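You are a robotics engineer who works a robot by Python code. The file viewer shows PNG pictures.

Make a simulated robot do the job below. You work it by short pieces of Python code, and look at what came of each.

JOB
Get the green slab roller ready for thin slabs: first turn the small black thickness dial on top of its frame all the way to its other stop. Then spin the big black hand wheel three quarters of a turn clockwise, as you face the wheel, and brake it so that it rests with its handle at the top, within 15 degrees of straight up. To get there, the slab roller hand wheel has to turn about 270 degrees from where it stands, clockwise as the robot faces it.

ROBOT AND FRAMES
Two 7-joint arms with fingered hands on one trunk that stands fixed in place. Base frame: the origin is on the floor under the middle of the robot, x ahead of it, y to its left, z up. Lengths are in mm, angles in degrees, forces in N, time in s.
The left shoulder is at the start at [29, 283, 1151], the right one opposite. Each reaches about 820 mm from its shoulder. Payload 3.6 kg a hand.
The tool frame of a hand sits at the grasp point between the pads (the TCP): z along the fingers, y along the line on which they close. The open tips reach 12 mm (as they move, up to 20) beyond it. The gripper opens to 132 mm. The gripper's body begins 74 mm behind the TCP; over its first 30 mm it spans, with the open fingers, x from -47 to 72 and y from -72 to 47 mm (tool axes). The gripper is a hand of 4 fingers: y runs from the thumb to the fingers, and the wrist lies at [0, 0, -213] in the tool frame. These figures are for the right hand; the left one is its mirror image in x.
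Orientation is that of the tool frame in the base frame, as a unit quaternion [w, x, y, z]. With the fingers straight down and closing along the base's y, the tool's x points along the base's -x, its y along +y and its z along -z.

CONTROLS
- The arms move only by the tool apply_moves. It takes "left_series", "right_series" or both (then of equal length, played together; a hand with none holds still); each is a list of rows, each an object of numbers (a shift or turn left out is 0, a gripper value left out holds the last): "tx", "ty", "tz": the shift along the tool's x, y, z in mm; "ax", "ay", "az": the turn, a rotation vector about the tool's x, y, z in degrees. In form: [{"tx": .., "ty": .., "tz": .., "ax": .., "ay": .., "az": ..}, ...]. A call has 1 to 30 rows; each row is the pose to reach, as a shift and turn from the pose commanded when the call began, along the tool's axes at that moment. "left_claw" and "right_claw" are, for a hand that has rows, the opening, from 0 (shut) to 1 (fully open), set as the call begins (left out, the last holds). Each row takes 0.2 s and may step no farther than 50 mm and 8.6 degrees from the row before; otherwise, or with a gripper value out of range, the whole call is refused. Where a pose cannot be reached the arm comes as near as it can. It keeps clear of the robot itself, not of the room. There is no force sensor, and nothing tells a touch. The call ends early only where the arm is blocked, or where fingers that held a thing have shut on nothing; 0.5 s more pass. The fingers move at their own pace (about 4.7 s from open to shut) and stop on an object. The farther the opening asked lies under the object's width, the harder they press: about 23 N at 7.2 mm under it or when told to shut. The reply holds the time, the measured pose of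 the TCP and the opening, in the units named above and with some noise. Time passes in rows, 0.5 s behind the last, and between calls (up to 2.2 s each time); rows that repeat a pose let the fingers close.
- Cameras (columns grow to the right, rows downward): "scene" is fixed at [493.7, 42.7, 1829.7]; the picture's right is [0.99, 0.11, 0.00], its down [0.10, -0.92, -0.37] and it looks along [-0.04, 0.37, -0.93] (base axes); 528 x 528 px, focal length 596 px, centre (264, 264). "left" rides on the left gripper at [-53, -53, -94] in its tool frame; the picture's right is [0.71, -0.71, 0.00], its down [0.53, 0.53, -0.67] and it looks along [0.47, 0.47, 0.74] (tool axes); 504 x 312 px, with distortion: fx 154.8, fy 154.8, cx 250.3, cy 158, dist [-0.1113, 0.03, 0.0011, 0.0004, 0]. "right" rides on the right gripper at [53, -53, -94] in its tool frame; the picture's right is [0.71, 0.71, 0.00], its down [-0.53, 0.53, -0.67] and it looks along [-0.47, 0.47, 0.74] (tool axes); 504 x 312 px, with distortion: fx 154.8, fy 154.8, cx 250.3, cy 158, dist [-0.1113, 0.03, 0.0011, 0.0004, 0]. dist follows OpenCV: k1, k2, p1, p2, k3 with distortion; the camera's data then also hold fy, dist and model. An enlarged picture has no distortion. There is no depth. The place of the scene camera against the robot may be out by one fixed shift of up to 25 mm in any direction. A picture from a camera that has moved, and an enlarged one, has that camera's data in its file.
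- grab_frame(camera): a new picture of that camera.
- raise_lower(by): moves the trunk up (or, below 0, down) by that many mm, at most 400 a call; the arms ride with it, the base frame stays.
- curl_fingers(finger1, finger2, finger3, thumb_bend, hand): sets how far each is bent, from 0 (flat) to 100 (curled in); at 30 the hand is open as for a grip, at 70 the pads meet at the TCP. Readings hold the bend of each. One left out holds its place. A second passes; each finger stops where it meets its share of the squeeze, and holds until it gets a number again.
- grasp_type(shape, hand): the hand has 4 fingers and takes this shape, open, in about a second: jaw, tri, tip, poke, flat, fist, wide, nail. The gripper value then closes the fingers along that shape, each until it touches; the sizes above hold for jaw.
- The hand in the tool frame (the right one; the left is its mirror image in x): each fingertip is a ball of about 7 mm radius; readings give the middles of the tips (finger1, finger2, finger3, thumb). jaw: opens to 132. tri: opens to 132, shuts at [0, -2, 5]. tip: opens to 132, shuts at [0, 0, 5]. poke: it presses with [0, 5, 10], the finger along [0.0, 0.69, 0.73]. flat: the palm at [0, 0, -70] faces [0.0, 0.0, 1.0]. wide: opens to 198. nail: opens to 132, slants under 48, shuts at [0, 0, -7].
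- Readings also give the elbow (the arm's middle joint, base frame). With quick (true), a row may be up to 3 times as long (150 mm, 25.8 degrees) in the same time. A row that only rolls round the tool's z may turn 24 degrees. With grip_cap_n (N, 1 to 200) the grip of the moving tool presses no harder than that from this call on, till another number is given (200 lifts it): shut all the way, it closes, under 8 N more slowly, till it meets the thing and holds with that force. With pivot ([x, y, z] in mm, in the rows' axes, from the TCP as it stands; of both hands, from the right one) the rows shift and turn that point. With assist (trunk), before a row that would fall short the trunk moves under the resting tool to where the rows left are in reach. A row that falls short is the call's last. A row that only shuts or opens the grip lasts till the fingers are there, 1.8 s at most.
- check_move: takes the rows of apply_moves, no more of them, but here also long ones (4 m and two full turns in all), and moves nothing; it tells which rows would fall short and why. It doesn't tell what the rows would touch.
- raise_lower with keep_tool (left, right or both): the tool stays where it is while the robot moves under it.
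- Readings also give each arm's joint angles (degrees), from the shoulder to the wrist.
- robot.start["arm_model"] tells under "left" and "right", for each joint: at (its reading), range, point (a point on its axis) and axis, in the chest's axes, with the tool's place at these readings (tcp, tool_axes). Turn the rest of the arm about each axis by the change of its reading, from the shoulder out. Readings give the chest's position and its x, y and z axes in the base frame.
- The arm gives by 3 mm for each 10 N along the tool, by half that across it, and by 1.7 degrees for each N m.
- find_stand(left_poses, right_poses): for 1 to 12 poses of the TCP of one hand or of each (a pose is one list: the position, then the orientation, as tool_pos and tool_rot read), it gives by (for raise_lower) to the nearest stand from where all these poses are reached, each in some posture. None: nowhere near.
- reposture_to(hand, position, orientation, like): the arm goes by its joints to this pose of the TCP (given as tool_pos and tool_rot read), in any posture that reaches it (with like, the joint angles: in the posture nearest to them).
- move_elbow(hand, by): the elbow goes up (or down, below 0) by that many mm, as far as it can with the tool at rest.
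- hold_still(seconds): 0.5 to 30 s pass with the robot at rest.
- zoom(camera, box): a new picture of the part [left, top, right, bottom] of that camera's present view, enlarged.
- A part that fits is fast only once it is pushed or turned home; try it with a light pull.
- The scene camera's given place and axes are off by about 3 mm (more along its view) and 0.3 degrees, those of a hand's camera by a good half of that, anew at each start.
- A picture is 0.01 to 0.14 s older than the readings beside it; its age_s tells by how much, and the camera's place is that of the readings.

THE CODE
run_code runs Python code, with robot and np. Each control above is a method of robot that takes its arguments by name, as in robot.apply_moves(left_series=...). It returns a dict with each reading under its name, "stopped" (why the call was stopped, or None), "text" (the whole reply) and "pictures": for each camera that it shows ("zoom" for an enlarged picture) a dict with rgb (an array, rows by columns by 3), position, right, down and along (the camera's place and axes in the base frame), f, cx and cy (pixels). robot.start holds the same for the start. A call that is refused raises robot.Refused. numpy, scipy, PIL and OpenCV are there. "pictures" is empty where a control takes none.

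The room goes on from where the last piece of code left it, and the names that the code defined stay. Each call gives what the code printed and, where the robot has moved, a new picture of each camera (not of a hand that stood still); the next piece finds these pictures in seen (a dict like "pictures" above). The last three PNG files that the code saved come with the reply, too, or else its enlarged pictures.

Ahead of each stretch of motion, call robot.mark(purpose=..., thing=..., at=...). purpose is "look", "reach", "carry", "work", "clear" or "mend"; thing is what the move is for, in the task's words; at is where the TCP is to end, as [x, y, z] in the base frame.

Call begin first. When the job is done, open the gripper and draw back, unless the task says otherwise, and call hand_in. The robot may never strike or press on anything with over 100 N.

Request:
begin()

```text
The code runs in /workdir/runs/start0.
time_s: 0.0
left_tool_pos: [279.8, 374.1, 1288.0]
left_tool_rot: [-0.001, -0.002, 1.0, 0.0]
left_finger_gap: 132.0
left_shape: jaw
left_bend: [30.0, 30.0, 30.0, 30.0]
left_fingertips: [[-72.4, -0.3, 4.7], [0.6, 73.2, 5.1], [72.0, 0.0, 4.7], [-0.5, -73.0, 5.5]]
left_joint angles: [8.6, 137.4, 26.4, 97.1, -35.3, 107.8, -62.0]
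left_elbow: [36.3, 483.3, 1391.4]
right_tool_pos: [415.9, 46.0, 1297.4]
right_tool_rot: [0.002, 0.0, 1.0, 0.0]
right_finger_gap: 131.9
right_shape: jaw
right_bend: [30.0, 30.0, 30.0, 30.0]
right_fingertips: [[71.6, 0.6, 5.0], [-0.3, 72.7, 5.5], [-71.7, -0.4, 5.0], [-0.5, -72.9, 5.9]]
right_joint angles: [135.0, 12.7, -76.6, 33.6, 123.0, -115.2, -32.1]
right_elbow: [260.9, -156.6, 1374.3]
trunk travel left (down, up): [-427.0, 249.0]
chest position: [6.6, -0.0, 1149.9]
chest axes: [[0.9996, 0.0004, -0.0285], [-0.0004, 1.0, -0.0001], [0.0285, 0.0001, 0.9996]]
at 0 s; pictures: scene, right, left
```

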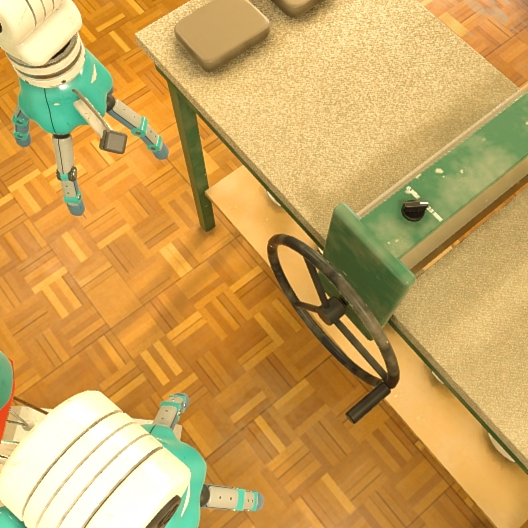

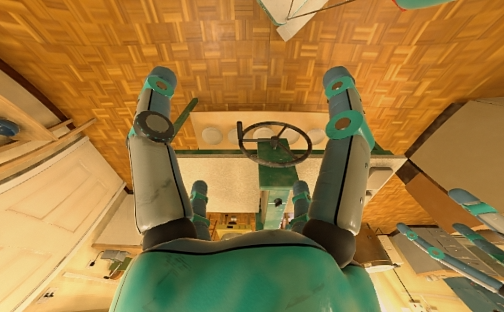

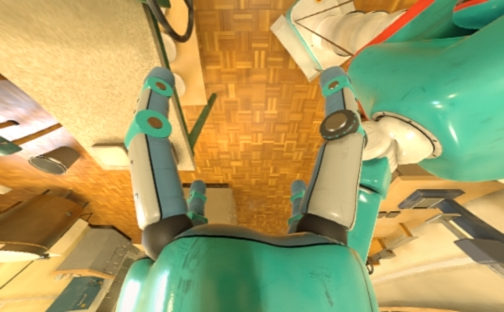

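```python
from PIL import Image
import json
st=robot.start
for k,v in st.items():
    if k not in('pictures',): print(k, v)
for c,p in st['pictures'].items():
    print(c,{k:(v if k!='rgb' else v.shape) for k,v in p.items()})
z1=robot.zoom(camera='scene',box=[380,170,468,258])
z2=robot.zoom(camera='scene',box=[240,200,464,424])
z3=robot.zoom(camera='right',box=[220,110,330,220])
for i,z in enumerate([z1,z2,z3]):
    p=z['pictures']['zoom']; print({k:(v if k!='rgb' else v.shape) for k,v in p.items()})
    Image.fromarray(p['rgb']).save(f'z{i}.png')
```

```text
stopped None
text time_s: 0.0
left_tool_pos: [279.8, 374.1, 1288.0]
left_tool_rot: [-0.001, -0.002, 1.0, 0.0]
left_finger_gap: 132.0
left_shape: jaw
left_bend: [30.0, 30.0, 30.0, 30.0]
left_fingertips: [[-72.4, -0.3, 4.7], [0.6, 73.2, 5.1], [72.0, 0.0, 4.7], [-0.5, -73.0, 5.5]]
left_joint angles: [8.6, 137.4, 26.4, 97.1, -35.3, 107.8, -62.0]
left_elbow: [36.3, 483.3, 1391.4]
right_tool_pos: [415.9, 46.0, 1297.4]
right_tool_rot: [0.002, 0.0, 1.0, 0.0]
right_finger_gap: 131.9
right_shape: jaw
right_bend: [30.0, 30.0, 30.0, 30.0]
right_fingertips: [[71.6, 0.6, 5.0], [-0.3, 72.7, 5.5], [-71.7, -0.4, 5.0], [-0.5, -72.9, 5.9]]
right_joint angles: [135.0, 12.7, -76.6, 33.6, 123.0, -115.2, -32.1]
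right_elbow: [260.9, -156.6, 1374.3]
trunk travel left (down, up): [-427.0, 249.0]
chest position: [6.6, -0.0, 1149.9]
chest axes: [[0.9996, 0.0004, -0.0285], [-0.0004, 1.0, -0.0001], [0.0285, 0.0001, 0.9996]]
time_s 0.0
left_tool_pos [279.8, 374.1, 1288.0]
left_tool_rot [-0.001, -0.002, 1.0, 0.0]
left_finger_gap 132.0
left_shape jaw
left_bend [30.0, 30.0, 30.0, 30.0]
left_fingertips [[-72.4, -0.3, 4.7], [0.6, 73.2, 5.1], [72.0, 0.0, 4.7], [-0.5, -73.0, 5.5]]
left_joint angles [8.6, 137.4, 26.4, 97.1, -35.3, 107.8, -62.0]
left_elbow [36.3, 483.3, 1391.4]
right_tool_pos [415.9, 46.0, 1297.4]
right_tool_rot [0.002, 0.0, 1.0, 0.0]
right_finger_gap 131.9
right_shape jaw
right_bend [30.0, 30.0, 30.0, 30.0]
right_fingertips [[71.6, 0.6, 5.0], [-0.3, 72.7, 5.5], [-71.7, -0.4, 5.0], [-0.5, -72.9, 5.9]]
right_joint angles [135.0, 12.7, -76.6, 33.6, 123.0, -115.2, -32.1]
right_elbow [260.9, -156.6, 1374.3]
trunk travel left (down, up) [-427.0, 249.0]
chest position [6.6, -0.0, 1149.9]
chest axes [[0.9996, 0.0004, -0.0285], [-0.0004, 1.0, -0.0001], [0.0285, 0.0001, 0.9996]]
arm_model {'left': {'at': [8.56, 137.38, 26.36, 97.13, -35.34, 107.84, -61.99], 'range': [[-66.0, 170.0], [-23.0, 147.0], [-147.0, 147.0], [2.0, 144.0], [-164.0, 164.0], [-115.0, 115.0], [-172.0, 172.0]], 'point': [[19.2, 214.5, 1.5], [22.2, 282.5, 1.7], [15.2, 346.0, 70.1], [22.9, 483.6, 242.0], [100.3, 460.8, 295.2], [263.2, 373.3, 359.9], [264.8, 373.3, 304.9]], 'axis': [[0.0002, -0.9553, -0.2956], [0.9888, -0.044, 0.1428], [0.0753, -0.6787, -0.7305], [0.5547, 0.6373, -0.5349], [-0.8316, 0.4464, -0.3305], [0.4688, 0.8832, 0.0135], [-0.0288, 0.0, 0.9996]], 'slides': [False, False, False, False, False, False, False], 'tcp': [269.3, 373.3, 147.1], 'tool_axes': [[-0.9996, -0.0008, -0.0288], [-0.0008, 1.0, -0.0001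], [0.0288, 0.0, -0.9996]]}, 'right': {'at': [135.03, 12.69, -76.6, 33.6, 123.02, -115.24, -32.06], 'range': [[-66.0, 170.0], [-23.0, 147.0], [-147.0, 147.0], [2.0, 144.0], [-164.0, 164.0], [-115.0, 115.0], [-172.0, 172.0]], 'point': [[19.2, -214.6, 1.5], [33.4, -272.5, 34.3], [99.3, -246.0, 95.2], [246.8, -156.2, 232.1], [306.4, -104.2, 287.7], [397.6, 45.9, 374.2], [399.4, 45.9, 319.2]], 'axis': [[-0.0002, -0.9554, 0.2955], [0.7079, -0.2088, -0.6748], [0.7042, 0.2834, 0.651], [-0.6758, -0.0137, 0.737], [0.4661, 0.7666, 0.4416], [0.847, -0.5308, 0.0275], [0.0324, -0.0001, -0.9995]], 'slides': [False, False, False, False, False, False, False], 'tcp': [404.5, 45.9, 161.4], 'tool_axes': [[-0.9995, 0.0, -0.0324], [0.0, 1.0, -0.0001], [0.0324, -0.0001, -0.9995]]}}
scene {'position': array([ 493.7,   42.7, 1829.7]), 'right': array([0.9941, 0.1089, 0.    ]), 'down': array([ 0.101 , -0.9225, -0.3724]), 'along': array([-0.0406,  0.3702, -0.9281]), 'f': 595.6, 'cx': 264.0, 'cy': 264.0, 'age_s': 0.026, 'rgb': (528, 528, 3)}
right {'position': array([ 361.9,   -6.2, 1393. ]), 'right': array([-0.7071,  0.7071, -0.0033]), 'down': array([0.5231, 0.5263, 0.6704]), 'along': array([ 0.4757,  0.4723, -0.7421]), 'f': 154.8, 'cx': 250.3, 'cy': 158.0, 'fy': 154.8, 'dist': array([-0.1113,  0.03  ,  0.0011,  0.0004,  0.    ]), 'model': 'radial', 'age_s': 0.032, 'rgb': (312, 504, 3)}
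left {'position': array([ 334. ,  321.2, 1380.4]), 'right': array([-0.7064, -0.7078,  0.0015]), 'down': array([-0.5252,  0.5255,  0.6694]), 'along': array([-0.4746,  0.4721, -0.7429]), 'f': 154.8, 'cx': 250.3, 'cy': 158.0, 'fy': 154.8, 'dist': array([-0.1113,  0.03  ,  0.0011,  0.0004,  0.    ]), 'model': 'radial', 'age_s': 0.051, 'rgb': (312, 504, 3)}
{'position': array([ 493.7,   42.7, 1829.7]), 'right': array([0.9941, 0.1089, 0.    ]), 'down': array([ 0.101 , -0.9225, -0.3724]), 'along': array([-0.0406,  0.3702, -0.9281]), 'f': 3573.3, 'cx': -696.0, 'cy': 564.0, 'age_s': 0.026, 'rgb': (528, 528, 3)}
{'position': array([ 493.7,   42.7, 1829.7]), 'right': array([0.9941, 0.1089, 0.    ]), 'down': array([ 0.101 , -0.9225, -0.3724]), 'along': array([-0.0406,  0.3702, -0.9281]), 'f': 1403.8, 'cx': 56.6, 'cy': 150.9, 'age_s': 0.026, 'rgb': (528, 528, 3)}
{'position': array([ 361.9,   -6.2, 1393. ]), 'right': array([-0.7071,  0.7071, -0.0033]), 'down': array([0.5231, 0.5263, 0.6704]), 'along': array([ 0.4757,  0.4723, -0.7421]), 'f': 421.5, 'cx': 180.6, 'cy': 136.1, 'age_s': 0.032, 'rgb': (313, 504, 3)}
at 0 s; pictures: z0.png, z1.png, z2.png
```

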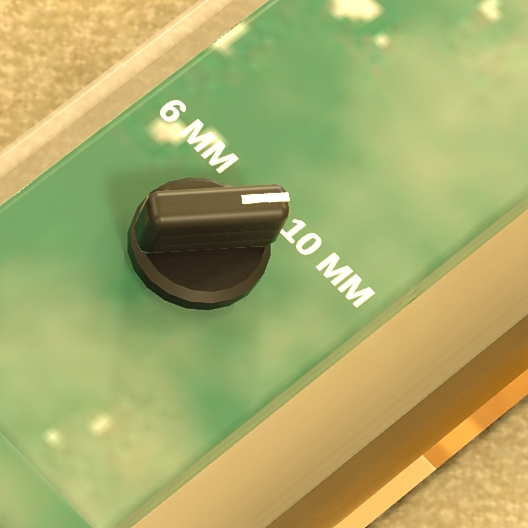

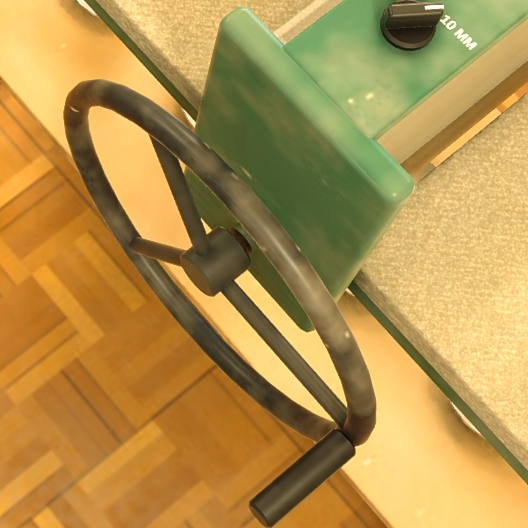

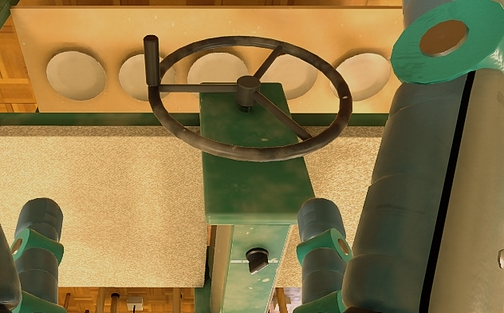

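```python
def Z(cam,box,name,scale=1):
    z=robot.zoom(camera=cam,box=box); p=z['pictures']['zoom']
    im=Image.fromarray(p['rgb'])
    if scale!=1: im=im.resize((int(im.width*scale),int(im.height*scale)),Image.LANCZOS)
    im.save(name+'.png'); return p
zr_w=Z('right',[228,114,324,174],'a',2)
zr_d=Z('right',[248,180,316,222],'b',2)
zl_w=Z('left',[110,0,230,75],'c',2)
for p in (zr_w,zr_d,zl_w): print({k:(v if k!='rgb' else v.shape) for k,v in p.items()})
```

```text
{'position': array([ 361.9,   -6.2, 1393. ]), 'right': array([-0.7071,  0.7071, -0.0033]), 'down': array([0.5231, 0.5263, 0.6704]), 'along': array([ 0.4757,  0.4723, -0.7421]), 'f': 781.2, 'cx': 116.6, 'cy': 230.0, 'age_s': 0.032, 'rgb': (313, 504, 3)}
{'position': array([ 361.9,   -6.2, 1393. ]), 'right': array([-0.7071,  0.7071, -0.0033]), 'down': array([0.5231, 0.5263, 0.6704]), 'along': array([ 0.4757,  0.4723, -0.7421]), 'f': 1091.0, 'cx': 19.9, 'cy': -155.4, 'age_s': 0.032, 'rgb': (313, 504, 3)}
{'position': array([ 334. ,  321.2, 1380.4]), 'right': array([-0.7064, -0.7078,  0.0015]), 'down': array([-0.5252,  0.5255,  0.6694]), 'along': array([-0.4746,  0.4721, -0.7429]), 'f': 533.0, 'cx': 558.7, 'cy': 608.8, 'age_s': 0.051, 'rgb': (313, 504, 3)}
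at 0 s; pictures: a.png, b.png, c.png
```

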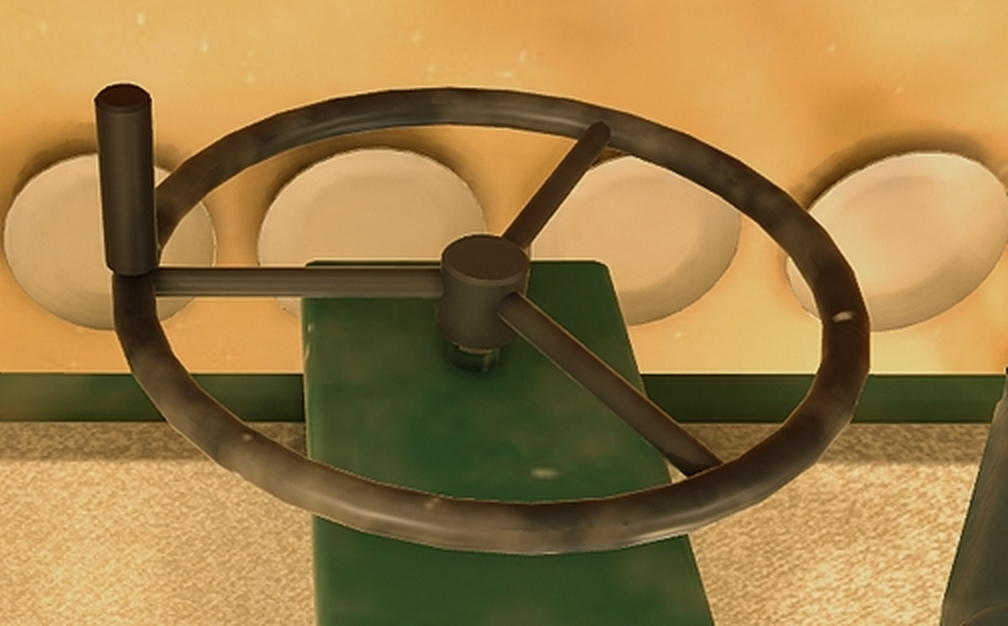

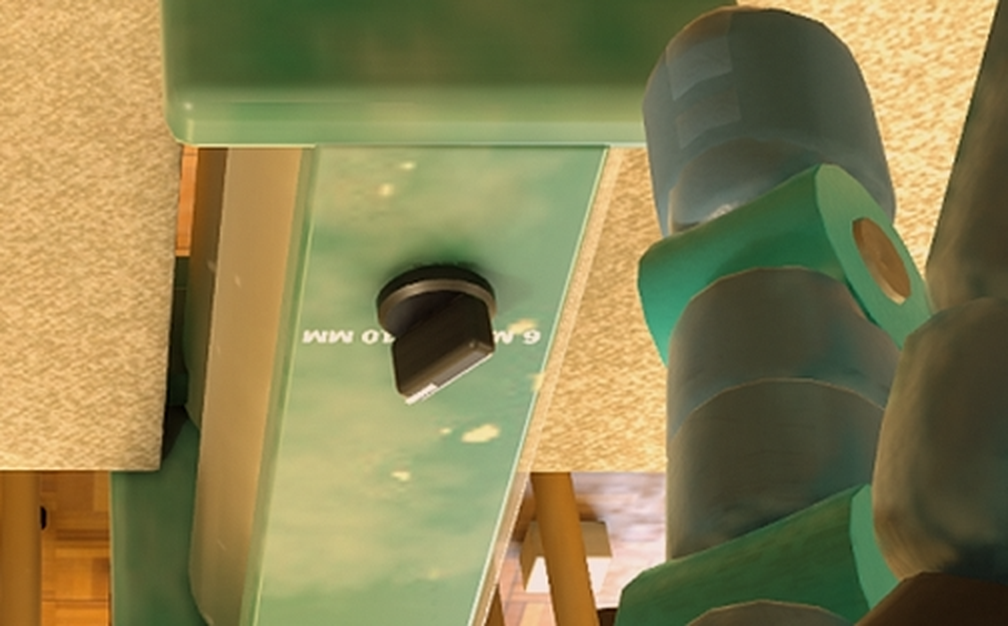

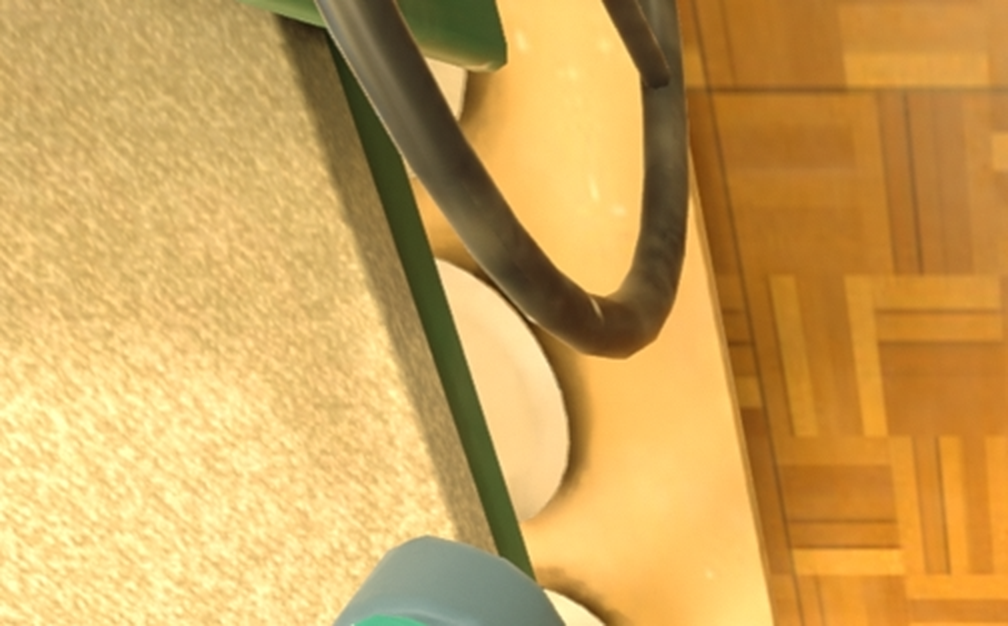

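```python
from scipy.spatial.transform import Rotation as Rot
from PIL import ImageDraw
def Rq(q): return Rot.from_quat([q[1],q[2],q[3],q[0]]).as_matrix()
def qR(R):
    q=Rot.from_matrix(R).as_quat(); return [float(q[3]),float(q[0]),float(q[1]),float(q[2])]
def proj(p,X,off=0):
    d=np.asarray(X,float)-(p['position']+off)
    x=d@p['right']/(d@p['along']); y=d@p['down']/(d@p['along'])
    if 'dist' in p:
        k1,k2,p1,p2,k3=p['dist']; r2=x*x+y*y; s=1+k1*r2+k2*r2*r2
        x,y=x*s+2*p1*x*y+p2*(r2+2*x*x), y*s+p1*(r2+2*y*y)+2*p2*x*y
    return np.array([p['cx']+p['f']*x,p['cy']+p['f']*y]).T
def ray(p,u,v):
    d=p['along']+p['right']*(u-p['cx'])/p['f']+p['down']*(v-p['cy'])/p['f']
    return d/np.linalg.norm(d)
def tips(r,h):
    R=Rq(r[h+'_tool_rot']); return np.array(r[h+'_tool_pos'])+np.array(r[h+'_fingertips'])@R.T
sc=st['pictures']['scene']
T=np.vstack([tips(st,'left'),tips(st,'right')])
U=proj(sc,T); print(np.c_[T,U].round(1))
ims=[];ZZ=[]
for (u,v) in [(158,148),(76,202),(26,134),(176,405),(248,498)]:
    b=[max(0,u-26),v-26,max(0,u-26)+52,v+26]
    p=robot.zoom(camera='scene',box=b)['pictures']['zoom']; ZZ.append(p)
    im=Image.fromarray(p['rgb']); d=ImageDraw.Draw(im)
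    for uu in proj(p,T): d.ellipse([uu[0]-4,uu[1]-4,uu[0]+4,uu[1]+4],outline='red')
    ims.append(np.array(im)); print(p['f'],p['cx'],p['cy'])
Image.fromarray(np.hstack(ims[:3])).save('a.png');Image.fromarray(np.hstack(ims[3:])).save('b.png')
```

```text
[[ 352.2  374.1 1283.2  166.   154.9]
 [ 278.9  447.3 1282.9  112.4   92.9]
 [ 207.8  373.8 1283.4   33.5  142.4]
 [ 280.6  301.1 1282.5   85.3  209.4]
 [ 344.3   46.6 1292.1   89.9  477.5]
 [ 416.2  118.7 1291.9  186.8  401.4]
 [ 487.6   45.6 1292.7  257.2  498.4]
 [ 416.4  -26.9 1291.5  158.6  584.8]]
6047.1 1340.3 1441.8
6047.1 2172.9 893.5
6047.1 2680.6 1584.0
6047.1 1157.5 -1167.7
6047.1 426.5 -2112.0
at 0 s; pictures: a.png, b.png
```

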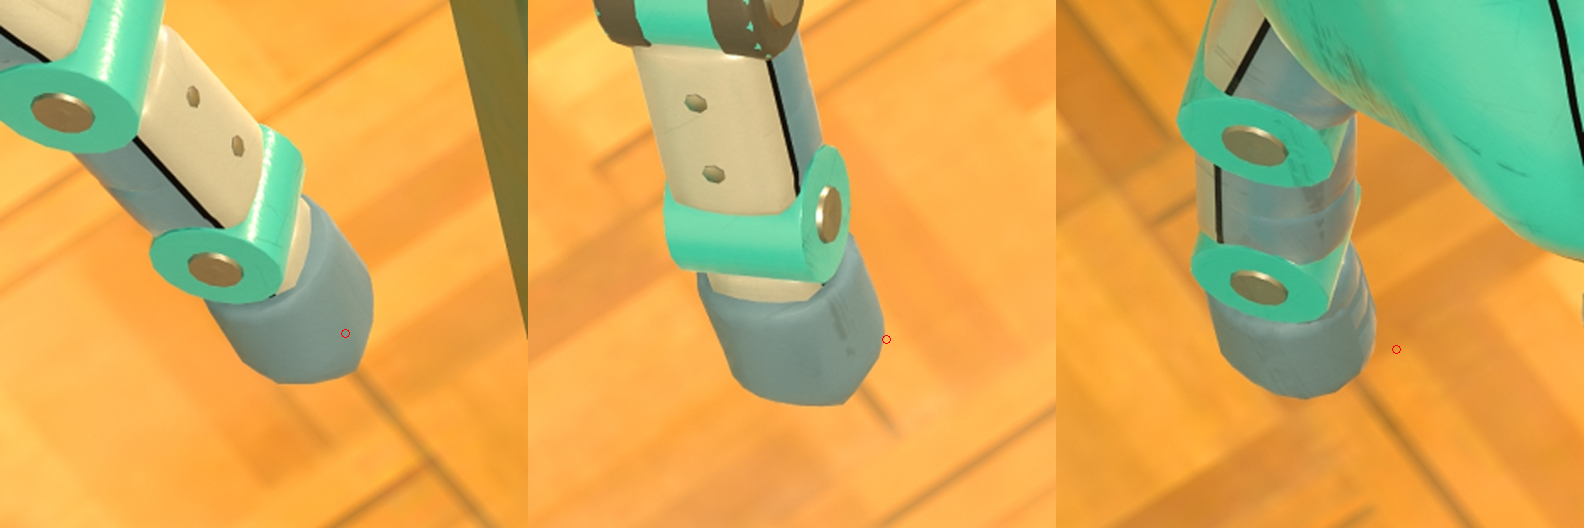

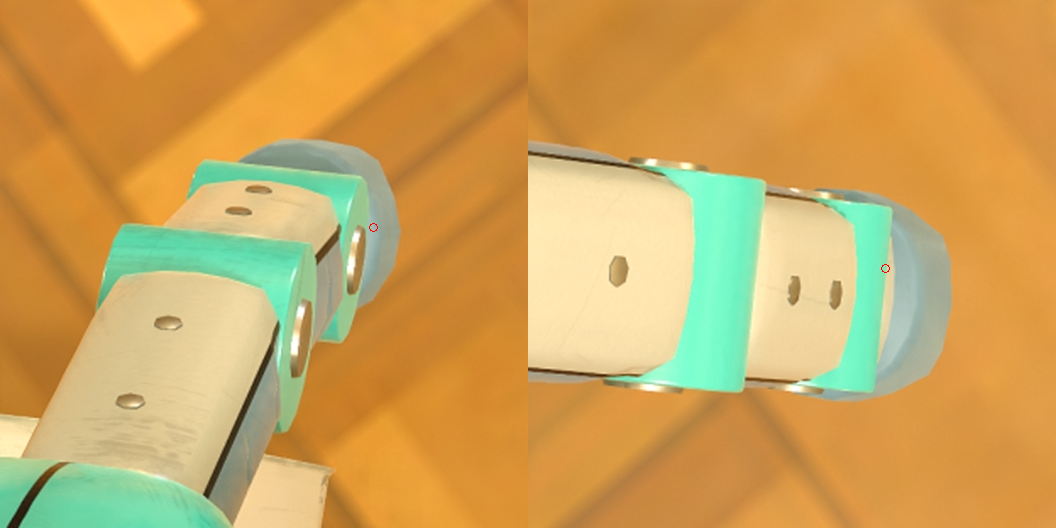

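```python
from scipy.optimize import least_squares
obs=[(ZZ[0],T[0],(298,310)),(ZZ[1],T[3],(274,332)),(ZZ[2],T[2],(242,328)),(ZZ[3],T[5],(312,225)),(ZZ[4],T[6],(332,297))]
f=lambda o: np.concatenate([(proj(p,X,o)-u)/10 for p,X,u in obs])
s=least_squares(f,np.zeros(3)); print(s.x,s.fun.round(1)); OFF=s.x
zs_d=z1['pictures']['zoom']; zs_w=z2['pictures']['zoom']
def tri(L):
    A=np.zeros((3,3));b=np.zeros(3)
    for o,d in L:
        M=np.eye(3)-np.outer(d,d);A+=M;b+=M@o
    X=np.linalg.solve(A,b)
    return X,[round(float(np.linalg.norm(np.cross(X-o,d))),1) for o,d in L]
pairs={'hubface':((zs_w,200,272),(zr_w,485/2,258/2)),
'handle_end':((zs_w,261,514),(zr_w,123/2,98/2)),
'dial_tip':((zs_d,289,197),(zr_d,410/2,400/2)),
'dial_topmid':((zs_d,219,200),(zr_d,447/2,373/2)),
'plate corner R':((zs_w,412,184),(zr_d,180/2,138/2)),
'spokeB':((zs_w,130,243),(zr_w,600/2,128/2)),
}
for k,(a,b) in pairs.items():
    for o in (OFF,np.zeros(3)):
        X,e=tri([(a[0]['position']+o,ray(*a)),(b[0]['position'],ray(*b))]); print(k,X.round(1),e)
```

```text
[ 3.60985725  3.13985891 -9.80126545] [-0.7 -0.5  1.4 -1.3  2.3 -0.9  0.1  1.6 -2.5  0.7]
hubface [572.1 366.2 798.3] [1.0, 1.0]
hubface [569.6 363.7 803.4] [2.0, 2.0]
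handle_end [626.7 191.4 804.7] [0.6, 0.6]
handle_end [623.3 188.7 812.5] [0.5, 0.5]
dial_tip [ 684.9  462.4 1071.3] [0.1, 0.1]
dial_tip [ 684.7  464.1 1070.8] [1.0, 1.0]
dial_topmid [ 669.   459.8 1070.5] [0.4, 0.4]
dial_topmid [ 668.6  461.4 1070.2] [1.6, 1.6]
plate corner R [ 674.8  358.2 1041.3] [0.2, 0.2]
plate corner R [ 673.8  358.2 1041.9] [0.9, 0.9]
spokeB [521.1 423.4 673.9] [2.8, 2.8]
spokeB [518.6 420.4 680.6] [4.1, 4.1]
at 0 s; pictures: none, as the robot has not moved
```

```python
def Rdown(yaw):  # tool z down, tool x along base angle yaw+180 (yaw=0 is start)
    return Rot.from_euler('z',yaw,degrees=True).as_matrix()@np.diag([-1.,1,-1])
for yaw in (-80,10,45,80):
  try:
    r=robot.find_stand(left_poses=[[669,460,1063]+qR(Rdown(yaw))]); print(yaw,r['text'])
  except Exception as e: print(e)
r=robot.find_stand(left_poses=[[669,460,1063]+qR(Rdown(10)),[669,460,1063]+qR(Rdown(85)),[669,460,1120]+qR(Rdown(10))]); print(r)
n=np.array([1,1,0])/2**.5; e_r=np.array([1,-1,0])/2**.5; up=np.array([0,0,1.])
Rw=np.c_[np.cross(up,n),up,n]
C=np.array([550,345,800.])
P=[list(C+165*(np.cos(a)*e_r-np.sin(a)*up))+qR(Rw) for a in np.radians(np.arange(0,271,45))]
print(robot.find_stand(left_poses=P)['text'])
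print(robot.find_stand(right_poses=P)['text'])
```

```text
-80 by: None
10 by: None
45 by: None
80 by: None
{'stopped': None, 'text': 'by: None', 'by': None, 'pictures': {}}
by: -200.0
by: None
at 0 s; pictures: scene
```

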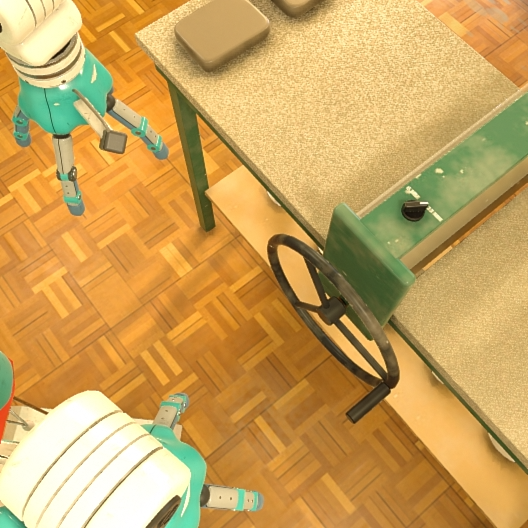

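```python
zs_d2=Z('scene',[392,186,440,234],'a',2)
zr_d2=Z('right',[265,194,291,211],'b',2)
for p in (zs_d2,zr_d2): print({k:(v if k!='rgb' else v.shape) for k,v in p.items()})
```

```text
{'position': array([ 493.7,   42.7, 1829.7]), 'right': array([0.9941, 0.1089, 0.    ]), 'down': array([ 0.101 , -0.9225, -0.3724]), 'along': array([-0.0406,  0.3702, -0.9281]), 'f': 6551.1, 'cx': -1408.0, 'cy': 858.0, 'age_s': 0.026, 'rgb': (528, 528, 3)}
{'position': array([ 361.9,   -6.2, 1393. ]), 'right': array([-0.7071,  0.7071, -0.0033]), 'down': array([0.5231, 0.5263, 0.6704]), 'along': array([ 0.4757,  0.4723, -0.7421]), 'f': 2088.5, 'cx': -127.7, 'cy': -452.4, 'age_s': 0.032, 'rgb': (313, 504, 3)}
at 0 s; pictures: a.png, b.png
```

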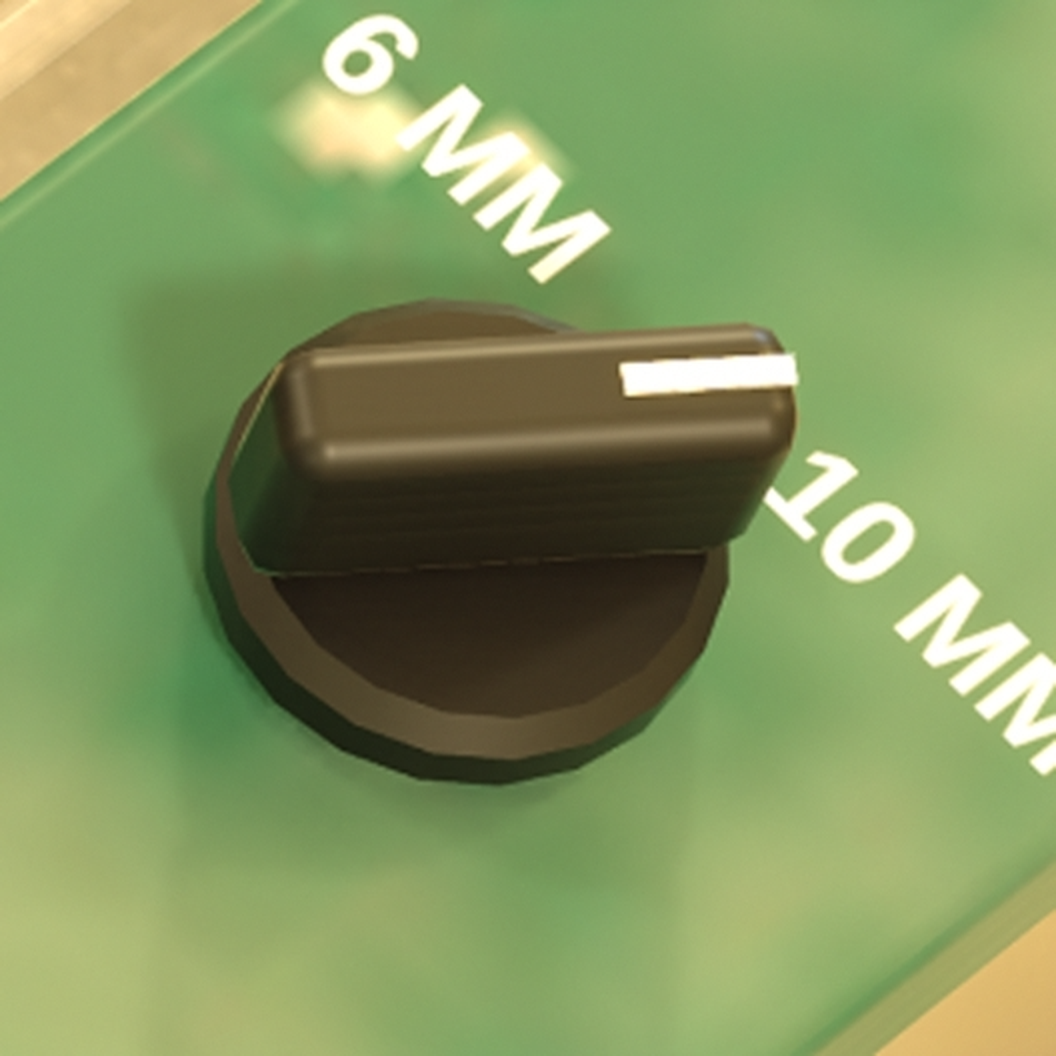

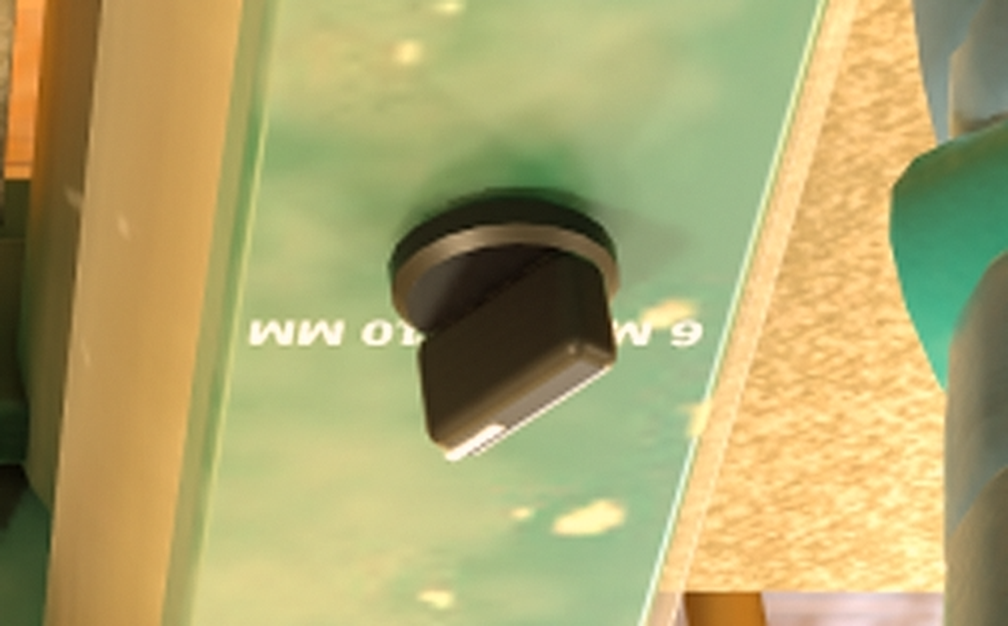

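```python
def offs(p): return OFF if p['position'][2]>1800 else np.zeros(3)
def TR(*L): return tri([(p['position']+offs(p),ray(p,u,v)) for p,u,v in L])
def onz(p,u,v,z):
    o=p['position']+offs(p); d=ray(p,u,v); return o+d*(z-o[2])/d[2]
# refit with radial offset of the visible tips
cl=T[:4].mean(0); cr=T[4:].mean(0)
def f(x):
    out=[]
    for i,(p,X,u) in enumerate(obs):
        c=cl if i<3 else cr; d=(X-c)/np.linalg.norm(X-c)
        out.append((proj(p,X+x[3]*d,x[:3])-u)/10)
    return np.concatenate(out)
s=least_squares(f,np.zeros(4)); print(s.x,s.fun.round(1)); OFF=s.x[:3]
print('mark tip',TR((zs_d2,796/2,368/2),(zr_d2,452/2,460/2)))
print('mark in',TR((zs_d2,622/2,379/2),(zr_d2,498/2,429/2)))
print('6',TR((zs_d2,369/2,55/2),(zr_d2,686/2,333/2)))
print('0',TR((zs_d2,868/2,543/2),(zr_d2,373/2,332/2)))
print('lastM',TR((zs_d,355,290),(zr_d2,271/2,332/2)))
print('blob',TR((zs_d,355,6),(zr_d2,560/2,520/2)))
print('blob2',TR((zs_d,101,424),(zr_d2,408/2,51/2)))
```

```text
[ 4.23360081  3.07119454 -9.08100402  1.78663969] [ 0.6 -0.1  0.6  0.5  0.3 -0.8 -0.2 -0.5 -1.   0.7]
mark tip (array([ 685.59354666,  462.81954832, 1071.43338813]), [0.2, 0.2])
mark in (array([ 674.62074946,  460.19964808, 1072.02807669]), [0.2, 0.2])
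6 (array([ 663.82320272,  498.34189522, 1044.41521126]), [0.0, 0.0])
0 (array([ 697.66080584,  464.92168963, 1044.26569777]), [0.4, 0.4])
lastM (array([ 708.72787502,  453.68887098, 1044.37926958]), [0.3, 0.3])
blob (array([ 710.22056114,  531.27054409, 1044.62224393]), [2.5, 2.5])
blob2 (array([ 648.67017033,  412.24850881, 1043.26171216]), [0.0, 0.0])
at 0 s; pictures: none, as the robot has not moved
```

```python
zt=1071
a=onz(zs_d2,330/2,455/2,zt-1); b=onz(zs_d2,760/2,428/2,zt-1); print('bar dir',np.degrees(np.arctan2(*(b-a)[[1,0]])))
a=onz(zs_d2,310/2,348/2,zt-1); b=onz(zs_d2,750/2,323/2,zt-1); print('bar dir',np.degrees(np.arctan2(*(b-a)[[1,0]])))
a=onz(zs_d,0,207,1044); b=onz(zs_d,277,0,1044); print('beam dir',np.degrees(np.arctan2(*(b-a)[[1,0]])),a,b)
a=onz(zs_d,120,527,1044); b=onz(zs_d,527,195,1044); print('beam dir',np.degrees(np.arctan2(*(b-a)[[1,0]])),a,b)
print('6mm centre',onz(zs_d,198,137,1044.3),'10mm centre',onz(zs_d,327,263,1044.3))
print('top centre',onz(zs_d2,536/2,388/2,zt),'disc centre',onz(zs_d2,472/2,528/2,1050))
def overlay(p,curves,name,scale=2):
    im=Image.fromarray(p['rgb']); im=im.resize((im.width*scale,im.height*scale),Image.LANCZOS); d=ImageDraw.Draw(im)
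    for c in curves:
        u=proj(p,np.array(c),offs(p))*scale
        d.line([tuple(x) for x in u],fill=(255,0,0),width=1)
    im.save(name+'.png')
def dial_model(c,ang,L=33,W=10,z0=1044.3,z1=1051.5,z2=1071,r=16.7):
    t=np.radians(np.arange(0,361,10)); cs=[]
    for z,rr in ((z0,r),(z1,r-2)): cs.append(np.c_[c[0]+rr*np.cos(t),c[1]+rr*np.sin(t),z+0*t])
    a=np.radians(ang); u=np.array([np.cos(a),np.sin(a),0]); v=np.array([-np.sin(a),np.cos(a),0])
    for z in (z1,z2): cs.append([np.array([c[0],c[1],z])+i*L/2*u+j*W/2*v for i,j in((1,1),(1,-1),(-1,-1),(-1,1),(1,1))])
    return cs
D=np.array([669.3,459.8])
overlay(zs_d2,dial_model(D,10),'a'); overlay(zr_d2,dial_model(D,10),'b')
```

```text
bar dir 10.251661405359537
bar dir 9.886818370550772
beam dir 44.58240973214227 [ 622.53694839  467.31880617 1044.        ] [ 689.24642788  533.06290384 1044.        ]
beam dir 45.63372582843896 [ 653.69300681  385.7636737  1044.        ] [ 750.4021957   484.63620239 1044.        ]
6mm centre [ 670.17497101  491.81406114 1044.3       ] 10mm centre [ 701.80501561  460.52503394 1044.3       ]
top centre [ 669.2572195   459.63371713 1071.        ] disc centre [ 670.01887297  460.38283817 1050.        ]
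at 0 s; pictures: a.png, b.png
```

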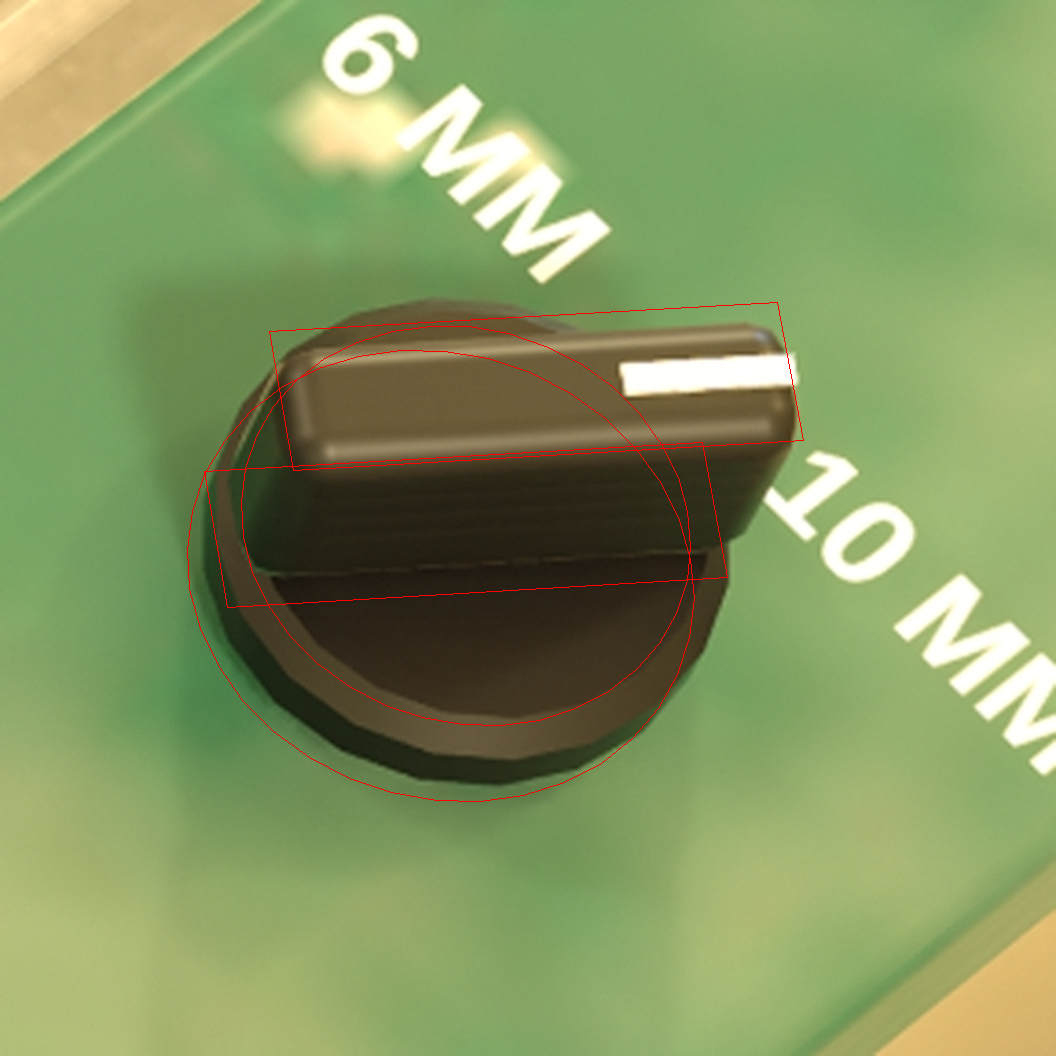

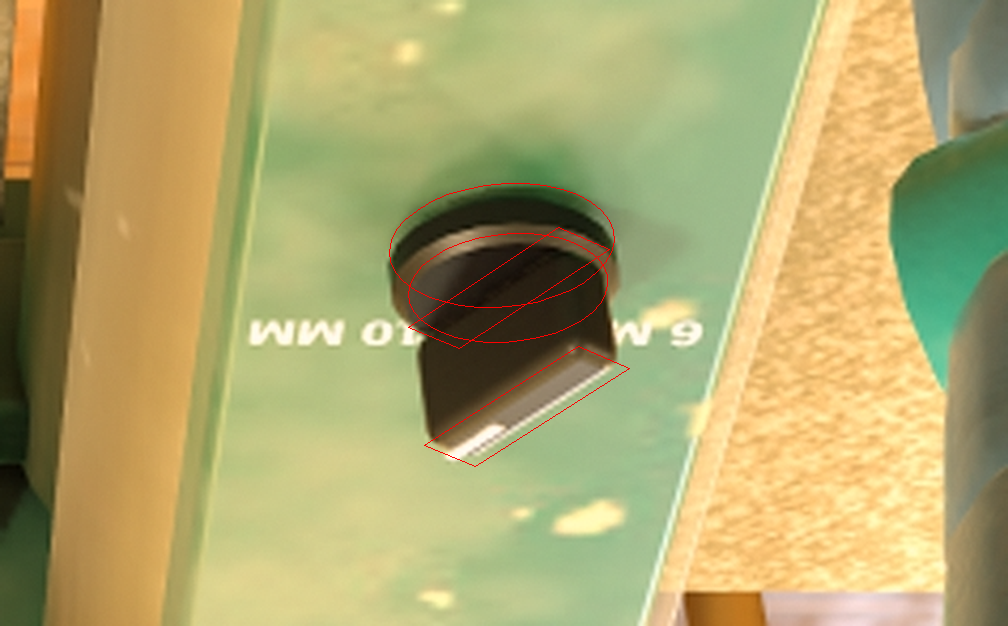

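```python
D=np.array([669.7,460.0])
rimpts=[(zr_w,np.array([(450,106),(300,126),(200,178),(134,300),(170,405),(250,468),(400,515),(540,527),(700,500),(800,440),(846,340),(815,255),(740,186),(620,132)])/2),
(zs_w,np.array([(97,93),(77,130),(93,190),(125,248),(200,342),(280,409),(361,415),(345,345),(300,272),(230,195),(160,124)])),
(zl_w,np.array([(365,10),(440,150),(530,280),(610,328),(660,250),(663,150)])/2)]
def circ(C,Rr,yaw,t):
    nn=np.array([np.cos(yaw),np.sin(yaw),0]); er=np.array([nn[1],-nn[0],0])
    return C+Rr*(np.outer(np.cos(t),er)-np.outer(np.sin(t),up))
tt=np.radians(np.arange(0,360.01,.1))
def f(x):
    P=circ(x[:3],x[3],x[4],tt); out=[]
    for p,U in rimpts:
        o=p['position']+offs(p)
        for u in U:
            d=ray(p,*u); out.append(np.linalg.norm(np.cross(P-o,d),axis=1).min())
    return np.array(out)
s=least_squares(f,[590,385,800,165,np.pi/4],diff_step=1e-3); print(s.x,np.degrees(s.x[4]),s.fun.round(1))
WC=s.x[:3]; WR=s.x[3]
print('hub',TR((zs_w,200,272),(zr_w,485/2,258/2)))
he=TR((zs_w,261,514),(zr_w,123/2,98/2))[0]; hb=TR((zs_w,344,440),(zr_w,132/2,262/2))[0]
for X in (he,hb): print(X,(X-WC)@n,(X-WC)@e_r,(X-WC)[2])
overlay(zs_w,[circ(WC,WR,s.x[4],tt[::30]),[he,hb]],'a');overlay(zr_w,[circ(WC,WR,s.x[4],tt[::30]),[he,hb]],'b')
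print('handle dia',54/2/781.2*((he+hb)/2-zr_w['position'])@zr_w['along'])
```

```text
[5.77641204e+02 3.66419920e+02 8.12385874e+02 1.59906801e+02
 7.90731017e-01] 45.30555000817585 [0.2 0.4 1.6 2.1 2.6 2.4 1.  1.6 1.4 1.6 1.2 1.1 0.8 0.6 0.2 1.5 3.4 5.2
 4.4 0.  1.6 2.3 1.9 2.1 0.7 0.5 1.4 2.9 2.1 1.3 2.9]
hub (array([572.7754905 , 366.90756943, 796.87789782]), [0.8, 0.8])
[627.57638968 191.81715603 803.02239799] -88.15329018990701 158.77230699180143 -9.363475933962377
[683.54012845 249.12330874 807.99150817] -8.059381823097507 157.82307699435592 -4.394365751851524
handle dia 23.596595900293675
at 0 s; pictures: a.png, b.png
```

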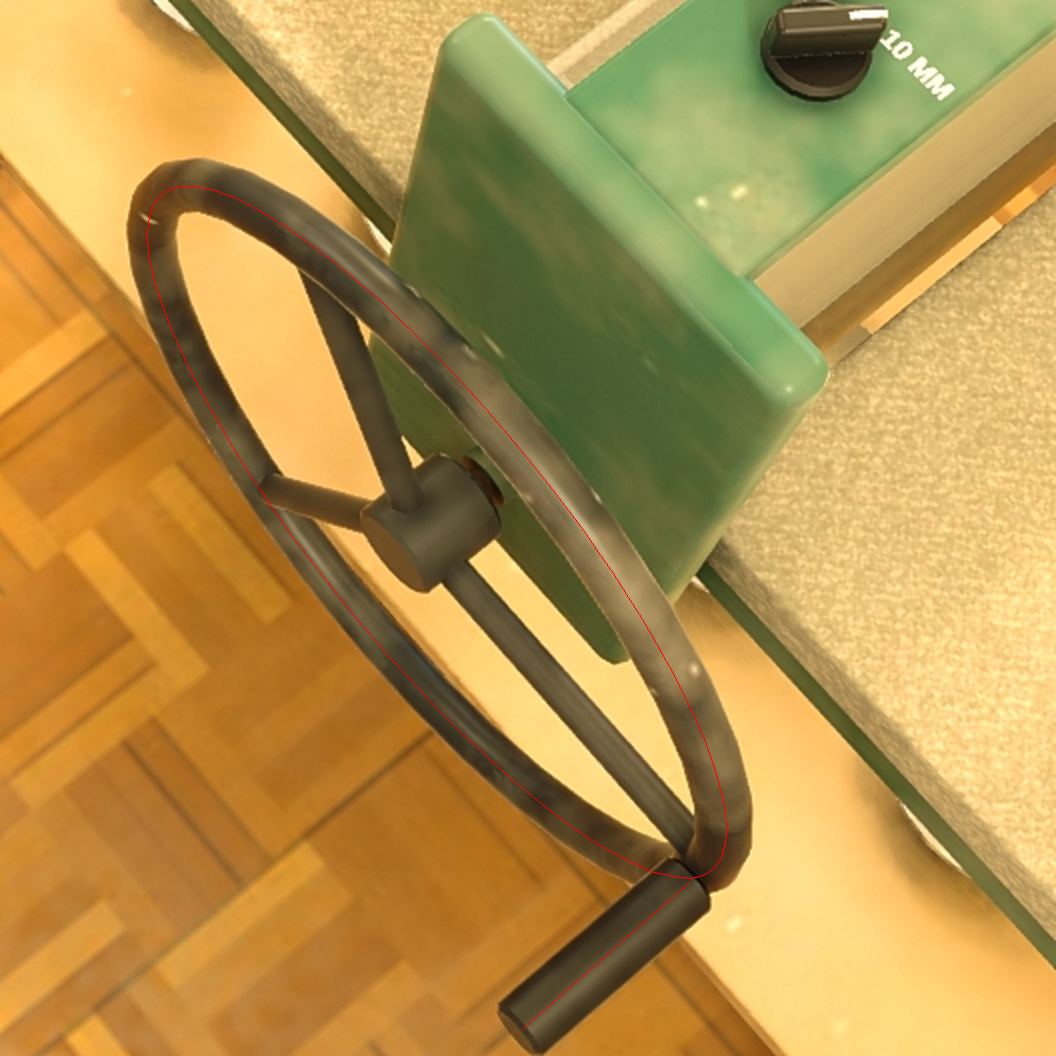

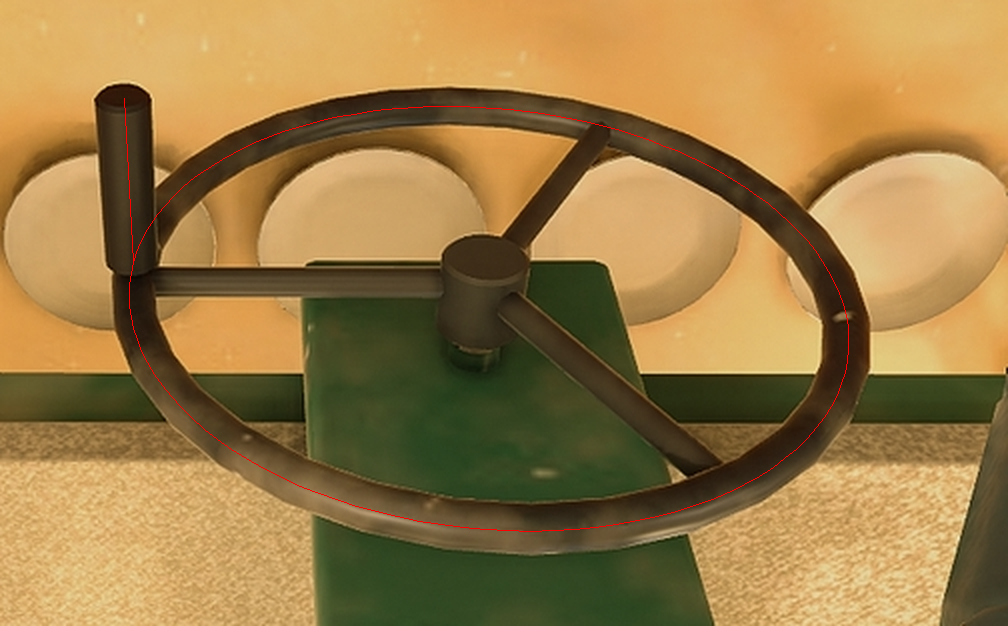

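```python
AM=st['arm_model']['left']; q0=np.array(AM['at']); LIM=np.array(AM['range'])
PT=np.array(AM['point']); AX=np.array(AM['axis']); AX/=np.linalg.norm(AX,axis=1)[:,None]
def fk(q,cp,cR,full=False):
    R=np.eye(3); t=np.zeros(3); pts=[]
    for i in range(7):
        pts.append(R@PT[i]+t)
        Ri=Rot.from_rotvec(AX[i]*np.radians(q[i]-q0[i])).as_matrix()
        t=R@(PT[i]-Ri@PT[i])+t; R=R@Ri
    p=cp+cR@(R@np.array(AM['tcp'])+t); Rt=cR@R@np.array(AM['tool_axes']).T
    if full: return p,Rt,[cp+cR@x for x in pts]
    return p,Rt
def chest(r): return np.array(r['chest position']),np.array(r['chest axes']).T
cp,cR=chest(st); print(fk(q0,cp,cR,True))
def ik(p,R,qs,cp,cR,w=0.02,m=3):
    def f(q):
        a,B=fk(q,cp,cR); return np.r_[a-p,np.degrees(Rot.from_matrix(B@R.T).as_rotvec())*4,w*(q-qs)]
    s=least_squares(f,np.clip(qs,LIM[:,0]+m+.1,LIM[:,1]-m-.1),bounds=(LIM[:,0]+m,LIM[:,1]-m))
    return s.x,np.linalg.norm(s.fun[:6])
def Rlean(yaw,tilt,az):
    a=np.radians(az); axis=np.array([np.sin(a),-np.cos(a),0])
    return Rot.from_rotvec(axis*np.radians(tilt)).as_matrix()@Rdown(yaw)
print(Rlean(10,20,15)[:,2])
for dz in (0,90):
  for tilt in (14,16,18,20,23):
    R=Rlean(10,tilt,15); p=np.r_[D,1064]-7*R[:,2]
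    q,e=ik(p,R,q0,cp+[0,0,dz],cR); print(dz,tilt,q.round(0),round(e,1))
for nm,uv in dict(farL=(240,8),nearL=(222,22),farR=(413,182),nearR=(397,203),jL=(283,47),jR=(375,139)).items():
    X=onz(zs_w,*uv,1043)-np.r_[D,1043]; print(nm,round(X@n,1),round(X@e_r,1))
```

```text
(array([ 279.83531,  373.42243, 1289.22878]), array([[-1.00002064e+00, -1.20253000e-03,  2.99880000e-04],
       [-1.20272000e-03,  9.99999670e-01, -8.84400000e-05],
       [-2.99800000e-04, -1.77160000e-04, -1.00002096e+00]]), [array([  25.74927,  214.50783, 1150.83075]), array([  28.72657,  282.50905, 1150.93837]), array([  23.65337,  346.01309, 1219.50416]), array([  36.1944 ,  483.63336, 1391.10219]), array([ 115.08876,  460.86964, 1442.07729]), array([ 279.80255,  373.44127, 1502.11751]), array([ 279.83441,  373.43641, 1447.09391])])
[ 0.33036609  0.08852133 -0.93969262]
0 14 [-63. 144.  56.  70. -62.  52. -68.] 98.2
0 16 [-63. 144.  56.  71. -63.  51. -67.] 93.5
0 18 [-63. 144.  55.  71. -64.  50. -66.] 88.9
0 20 [-63. 144.  55.  72. -65.  48. -66.] 84.3
0 23 [-63. 144.  55.  72. -67.  46. -64.] 77.7
90 14 [-63. 144.  45.  78. -61.  39. -65.] 115.1
90 16 [-63. 144.  45.  79. -62.  38. -64.] 111.1
90 18 [-63. 144.  45.  79. -64.  36. -63.] 107.2
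90 20 [-63. 144.  45.  80. -66.  35. -61.] 103.4
90 23 [-63. 144.  44.  81. -69.  33. -59.] 98.0
farL -70.1 -75.2
nearL -85.3 -74.9
farR -67.0 75.5
nearR -83.6 79.1
jL -67.4 -38.5
jR -65.6 41.4
at 0 s; pictures: none, as the robot has not moved
```

```python
rng=np.random.default_rng(0)
def ik_all(p,R,cp,cR,N=25):
    out=[]
    for i in range(N):
        qs=rng.uniform(LIM[:,0]+5,LIM[:,1]-5)
        q,e=ik(p,R,qs,cp,cR,w=0.003)
        out.append((e,q))
    return sorted(out,key=lambda x:x[0])
for dz in (0,90):
  for tilt in (14,16,18,20,23):
    R=Rlean(10,tilt,15); p=np.r_[D,1064]-7*R[:,2]
    q,e=ik(p,R,np.array([90,15,0,30,0,80,0.]),cp+[0,0,dz],cR); print(dz,tilt,q.round(0),round(e,1))
R=Rlean(10,20,15); p=np.r_[D,1064]-7*R[:,2]
for e,q in ik_all(p,R,cp,cR):
    if e<1: print(round(e,1),q.round(0),fk(q,cp,cR,True)[2][3].round(0))
def row(p0,R0,p,R):
    t=R0.T@(np.asarray(p)-p0); a=np.degrees(Rot.from_matrix(R0.T@R).as_rotvec())
    return dict(tx=float(t[0]),ty=float(t[1]),tz=float(t[2]),ax=float(a[0]),ay=float(a[1]),az=float(a[2]))
p0=np.array(st['left_tool_pos']);R0=Rq(st['left_tool_rot'])
print(robot.check_move(left_series=[row(p0,R0,p-60*R[:,2],R),row(p0,R0,p,R)])['text'])
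for tilt in (12,14,16,18,20,22):
    R=Rlean(10,tilt,15); p=np.r_[D,1064]-7*R[:,2]
    print(tilt,robot.find_stand(left_poses=[list(p)+qR(R)])['text'])
```

```text
0 14 [ 96.  42. -81.  11. -84.  85. -91.] 2.4
0 16 [ 94.  48. -77.  25. -88.  84. -84.] 0.0
0 18 [ 92.  52. -74.  34. -91.  82. -79.] 0.0
0 20 [ 90.  55. -71.  40. -94.  81. -75.] 0.0
0 23 [ 88.  58. -69.  48. -97.  79. -71.] 0.0
90 14 [ 85.  47. -76.  27. -88.  77. -82.] 0.0
90 16 [ 83.  50. -74.  35. -91.  75. -78.] 0.0
90 18 [ 82.  53. -72.  41. -93.  74. -74.] 0.0
90 20 [ 80.  55. -71.  46. -96.  72. -71.] 0.0
90 23 [ 78.  57. -68.  52. -99.  70. -67.] 0.0
0.0 [  90.   18.   70.   40.  127.   93. -113.] [ 358.  305. 1178.]
0.0 [ 96.  56. -90.  40. 101. -75. 104.] [ 309.  431. 1242.]
0.0 [ 111.   50. -137.   40.  142.  -62.   96.] [ 311.  399. 1286.]
0.0 [ 106.   54. -118.   40.  -56.   67.  -79.] [ 309.  415. 1271.]
0.0 [ 108.   21.  126.   40. -108.  -72.   63.] [ 348.  294. 1254.]
0.0 [ 98.  56. -95.  40. -75.  73. -76.] [ 309.  429. 1248.]
0.0 [ 106.   20.  120.   40. -101.  -75.   62.] [ 351.  291. 1246.]
0.0 [ 112.   25.  144.   40.   53.   66. -113.] [ 341.  306. 1276.]
0.0 [  85.   53.  -55.   40. -107.   86.  -76.] [ 316.  433. 1202.]
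0.0 [  82.   24.   41.   40.  158.  100. -104.] [ 353.  339. 1153.]
0.0 [  78.   31.   19.   40.    1. -101.   84.] [ 346.  367. 1147.]
0.0 [  77.   36.    3.   40. -161.  100.  -90.] [ 339.  389. 1151.]
0.0 [  77.   42.  -13.   40. -144.   97.  -84.] [ 331.  407. 1161.]
0.0 [102.  18. 106.  40. -88. -80.  62.] [ 354.  289. 1227.]
0.0 [ 97.  56. -92.  40. -78.  74. -76.] [ 309.  431. 1245.]
0.0 [ 98.  56. -95.  40. -75.  73. -76.] [ 309.  429. 1249.]
0.0 [ 98.  56. -96.  40. -75.  73. -76.] [ 309.  429. 1249.]
left hand would fall short: row 1, 2 (row 1: joint 1, 2 at its end (1 is at the shoulder); short by 114.0 mm and 6.0 degrees; another posture of the arm reaches the last pose; with assist the robot looks for a place from which the rows are in reach)
left fingertips at the last pose, as now bent (base frame): [[738.0, 469.0, 1093.0], [657.0, 530.0, 1070.0], [602.0, 446.0, 1043.0], [683.0, 386.0, 1065.0]]
12 by: None
14 by: None
16 by: None
18 by: None
20 by: None
22 by: None
at 0 s; pictures: scene
```

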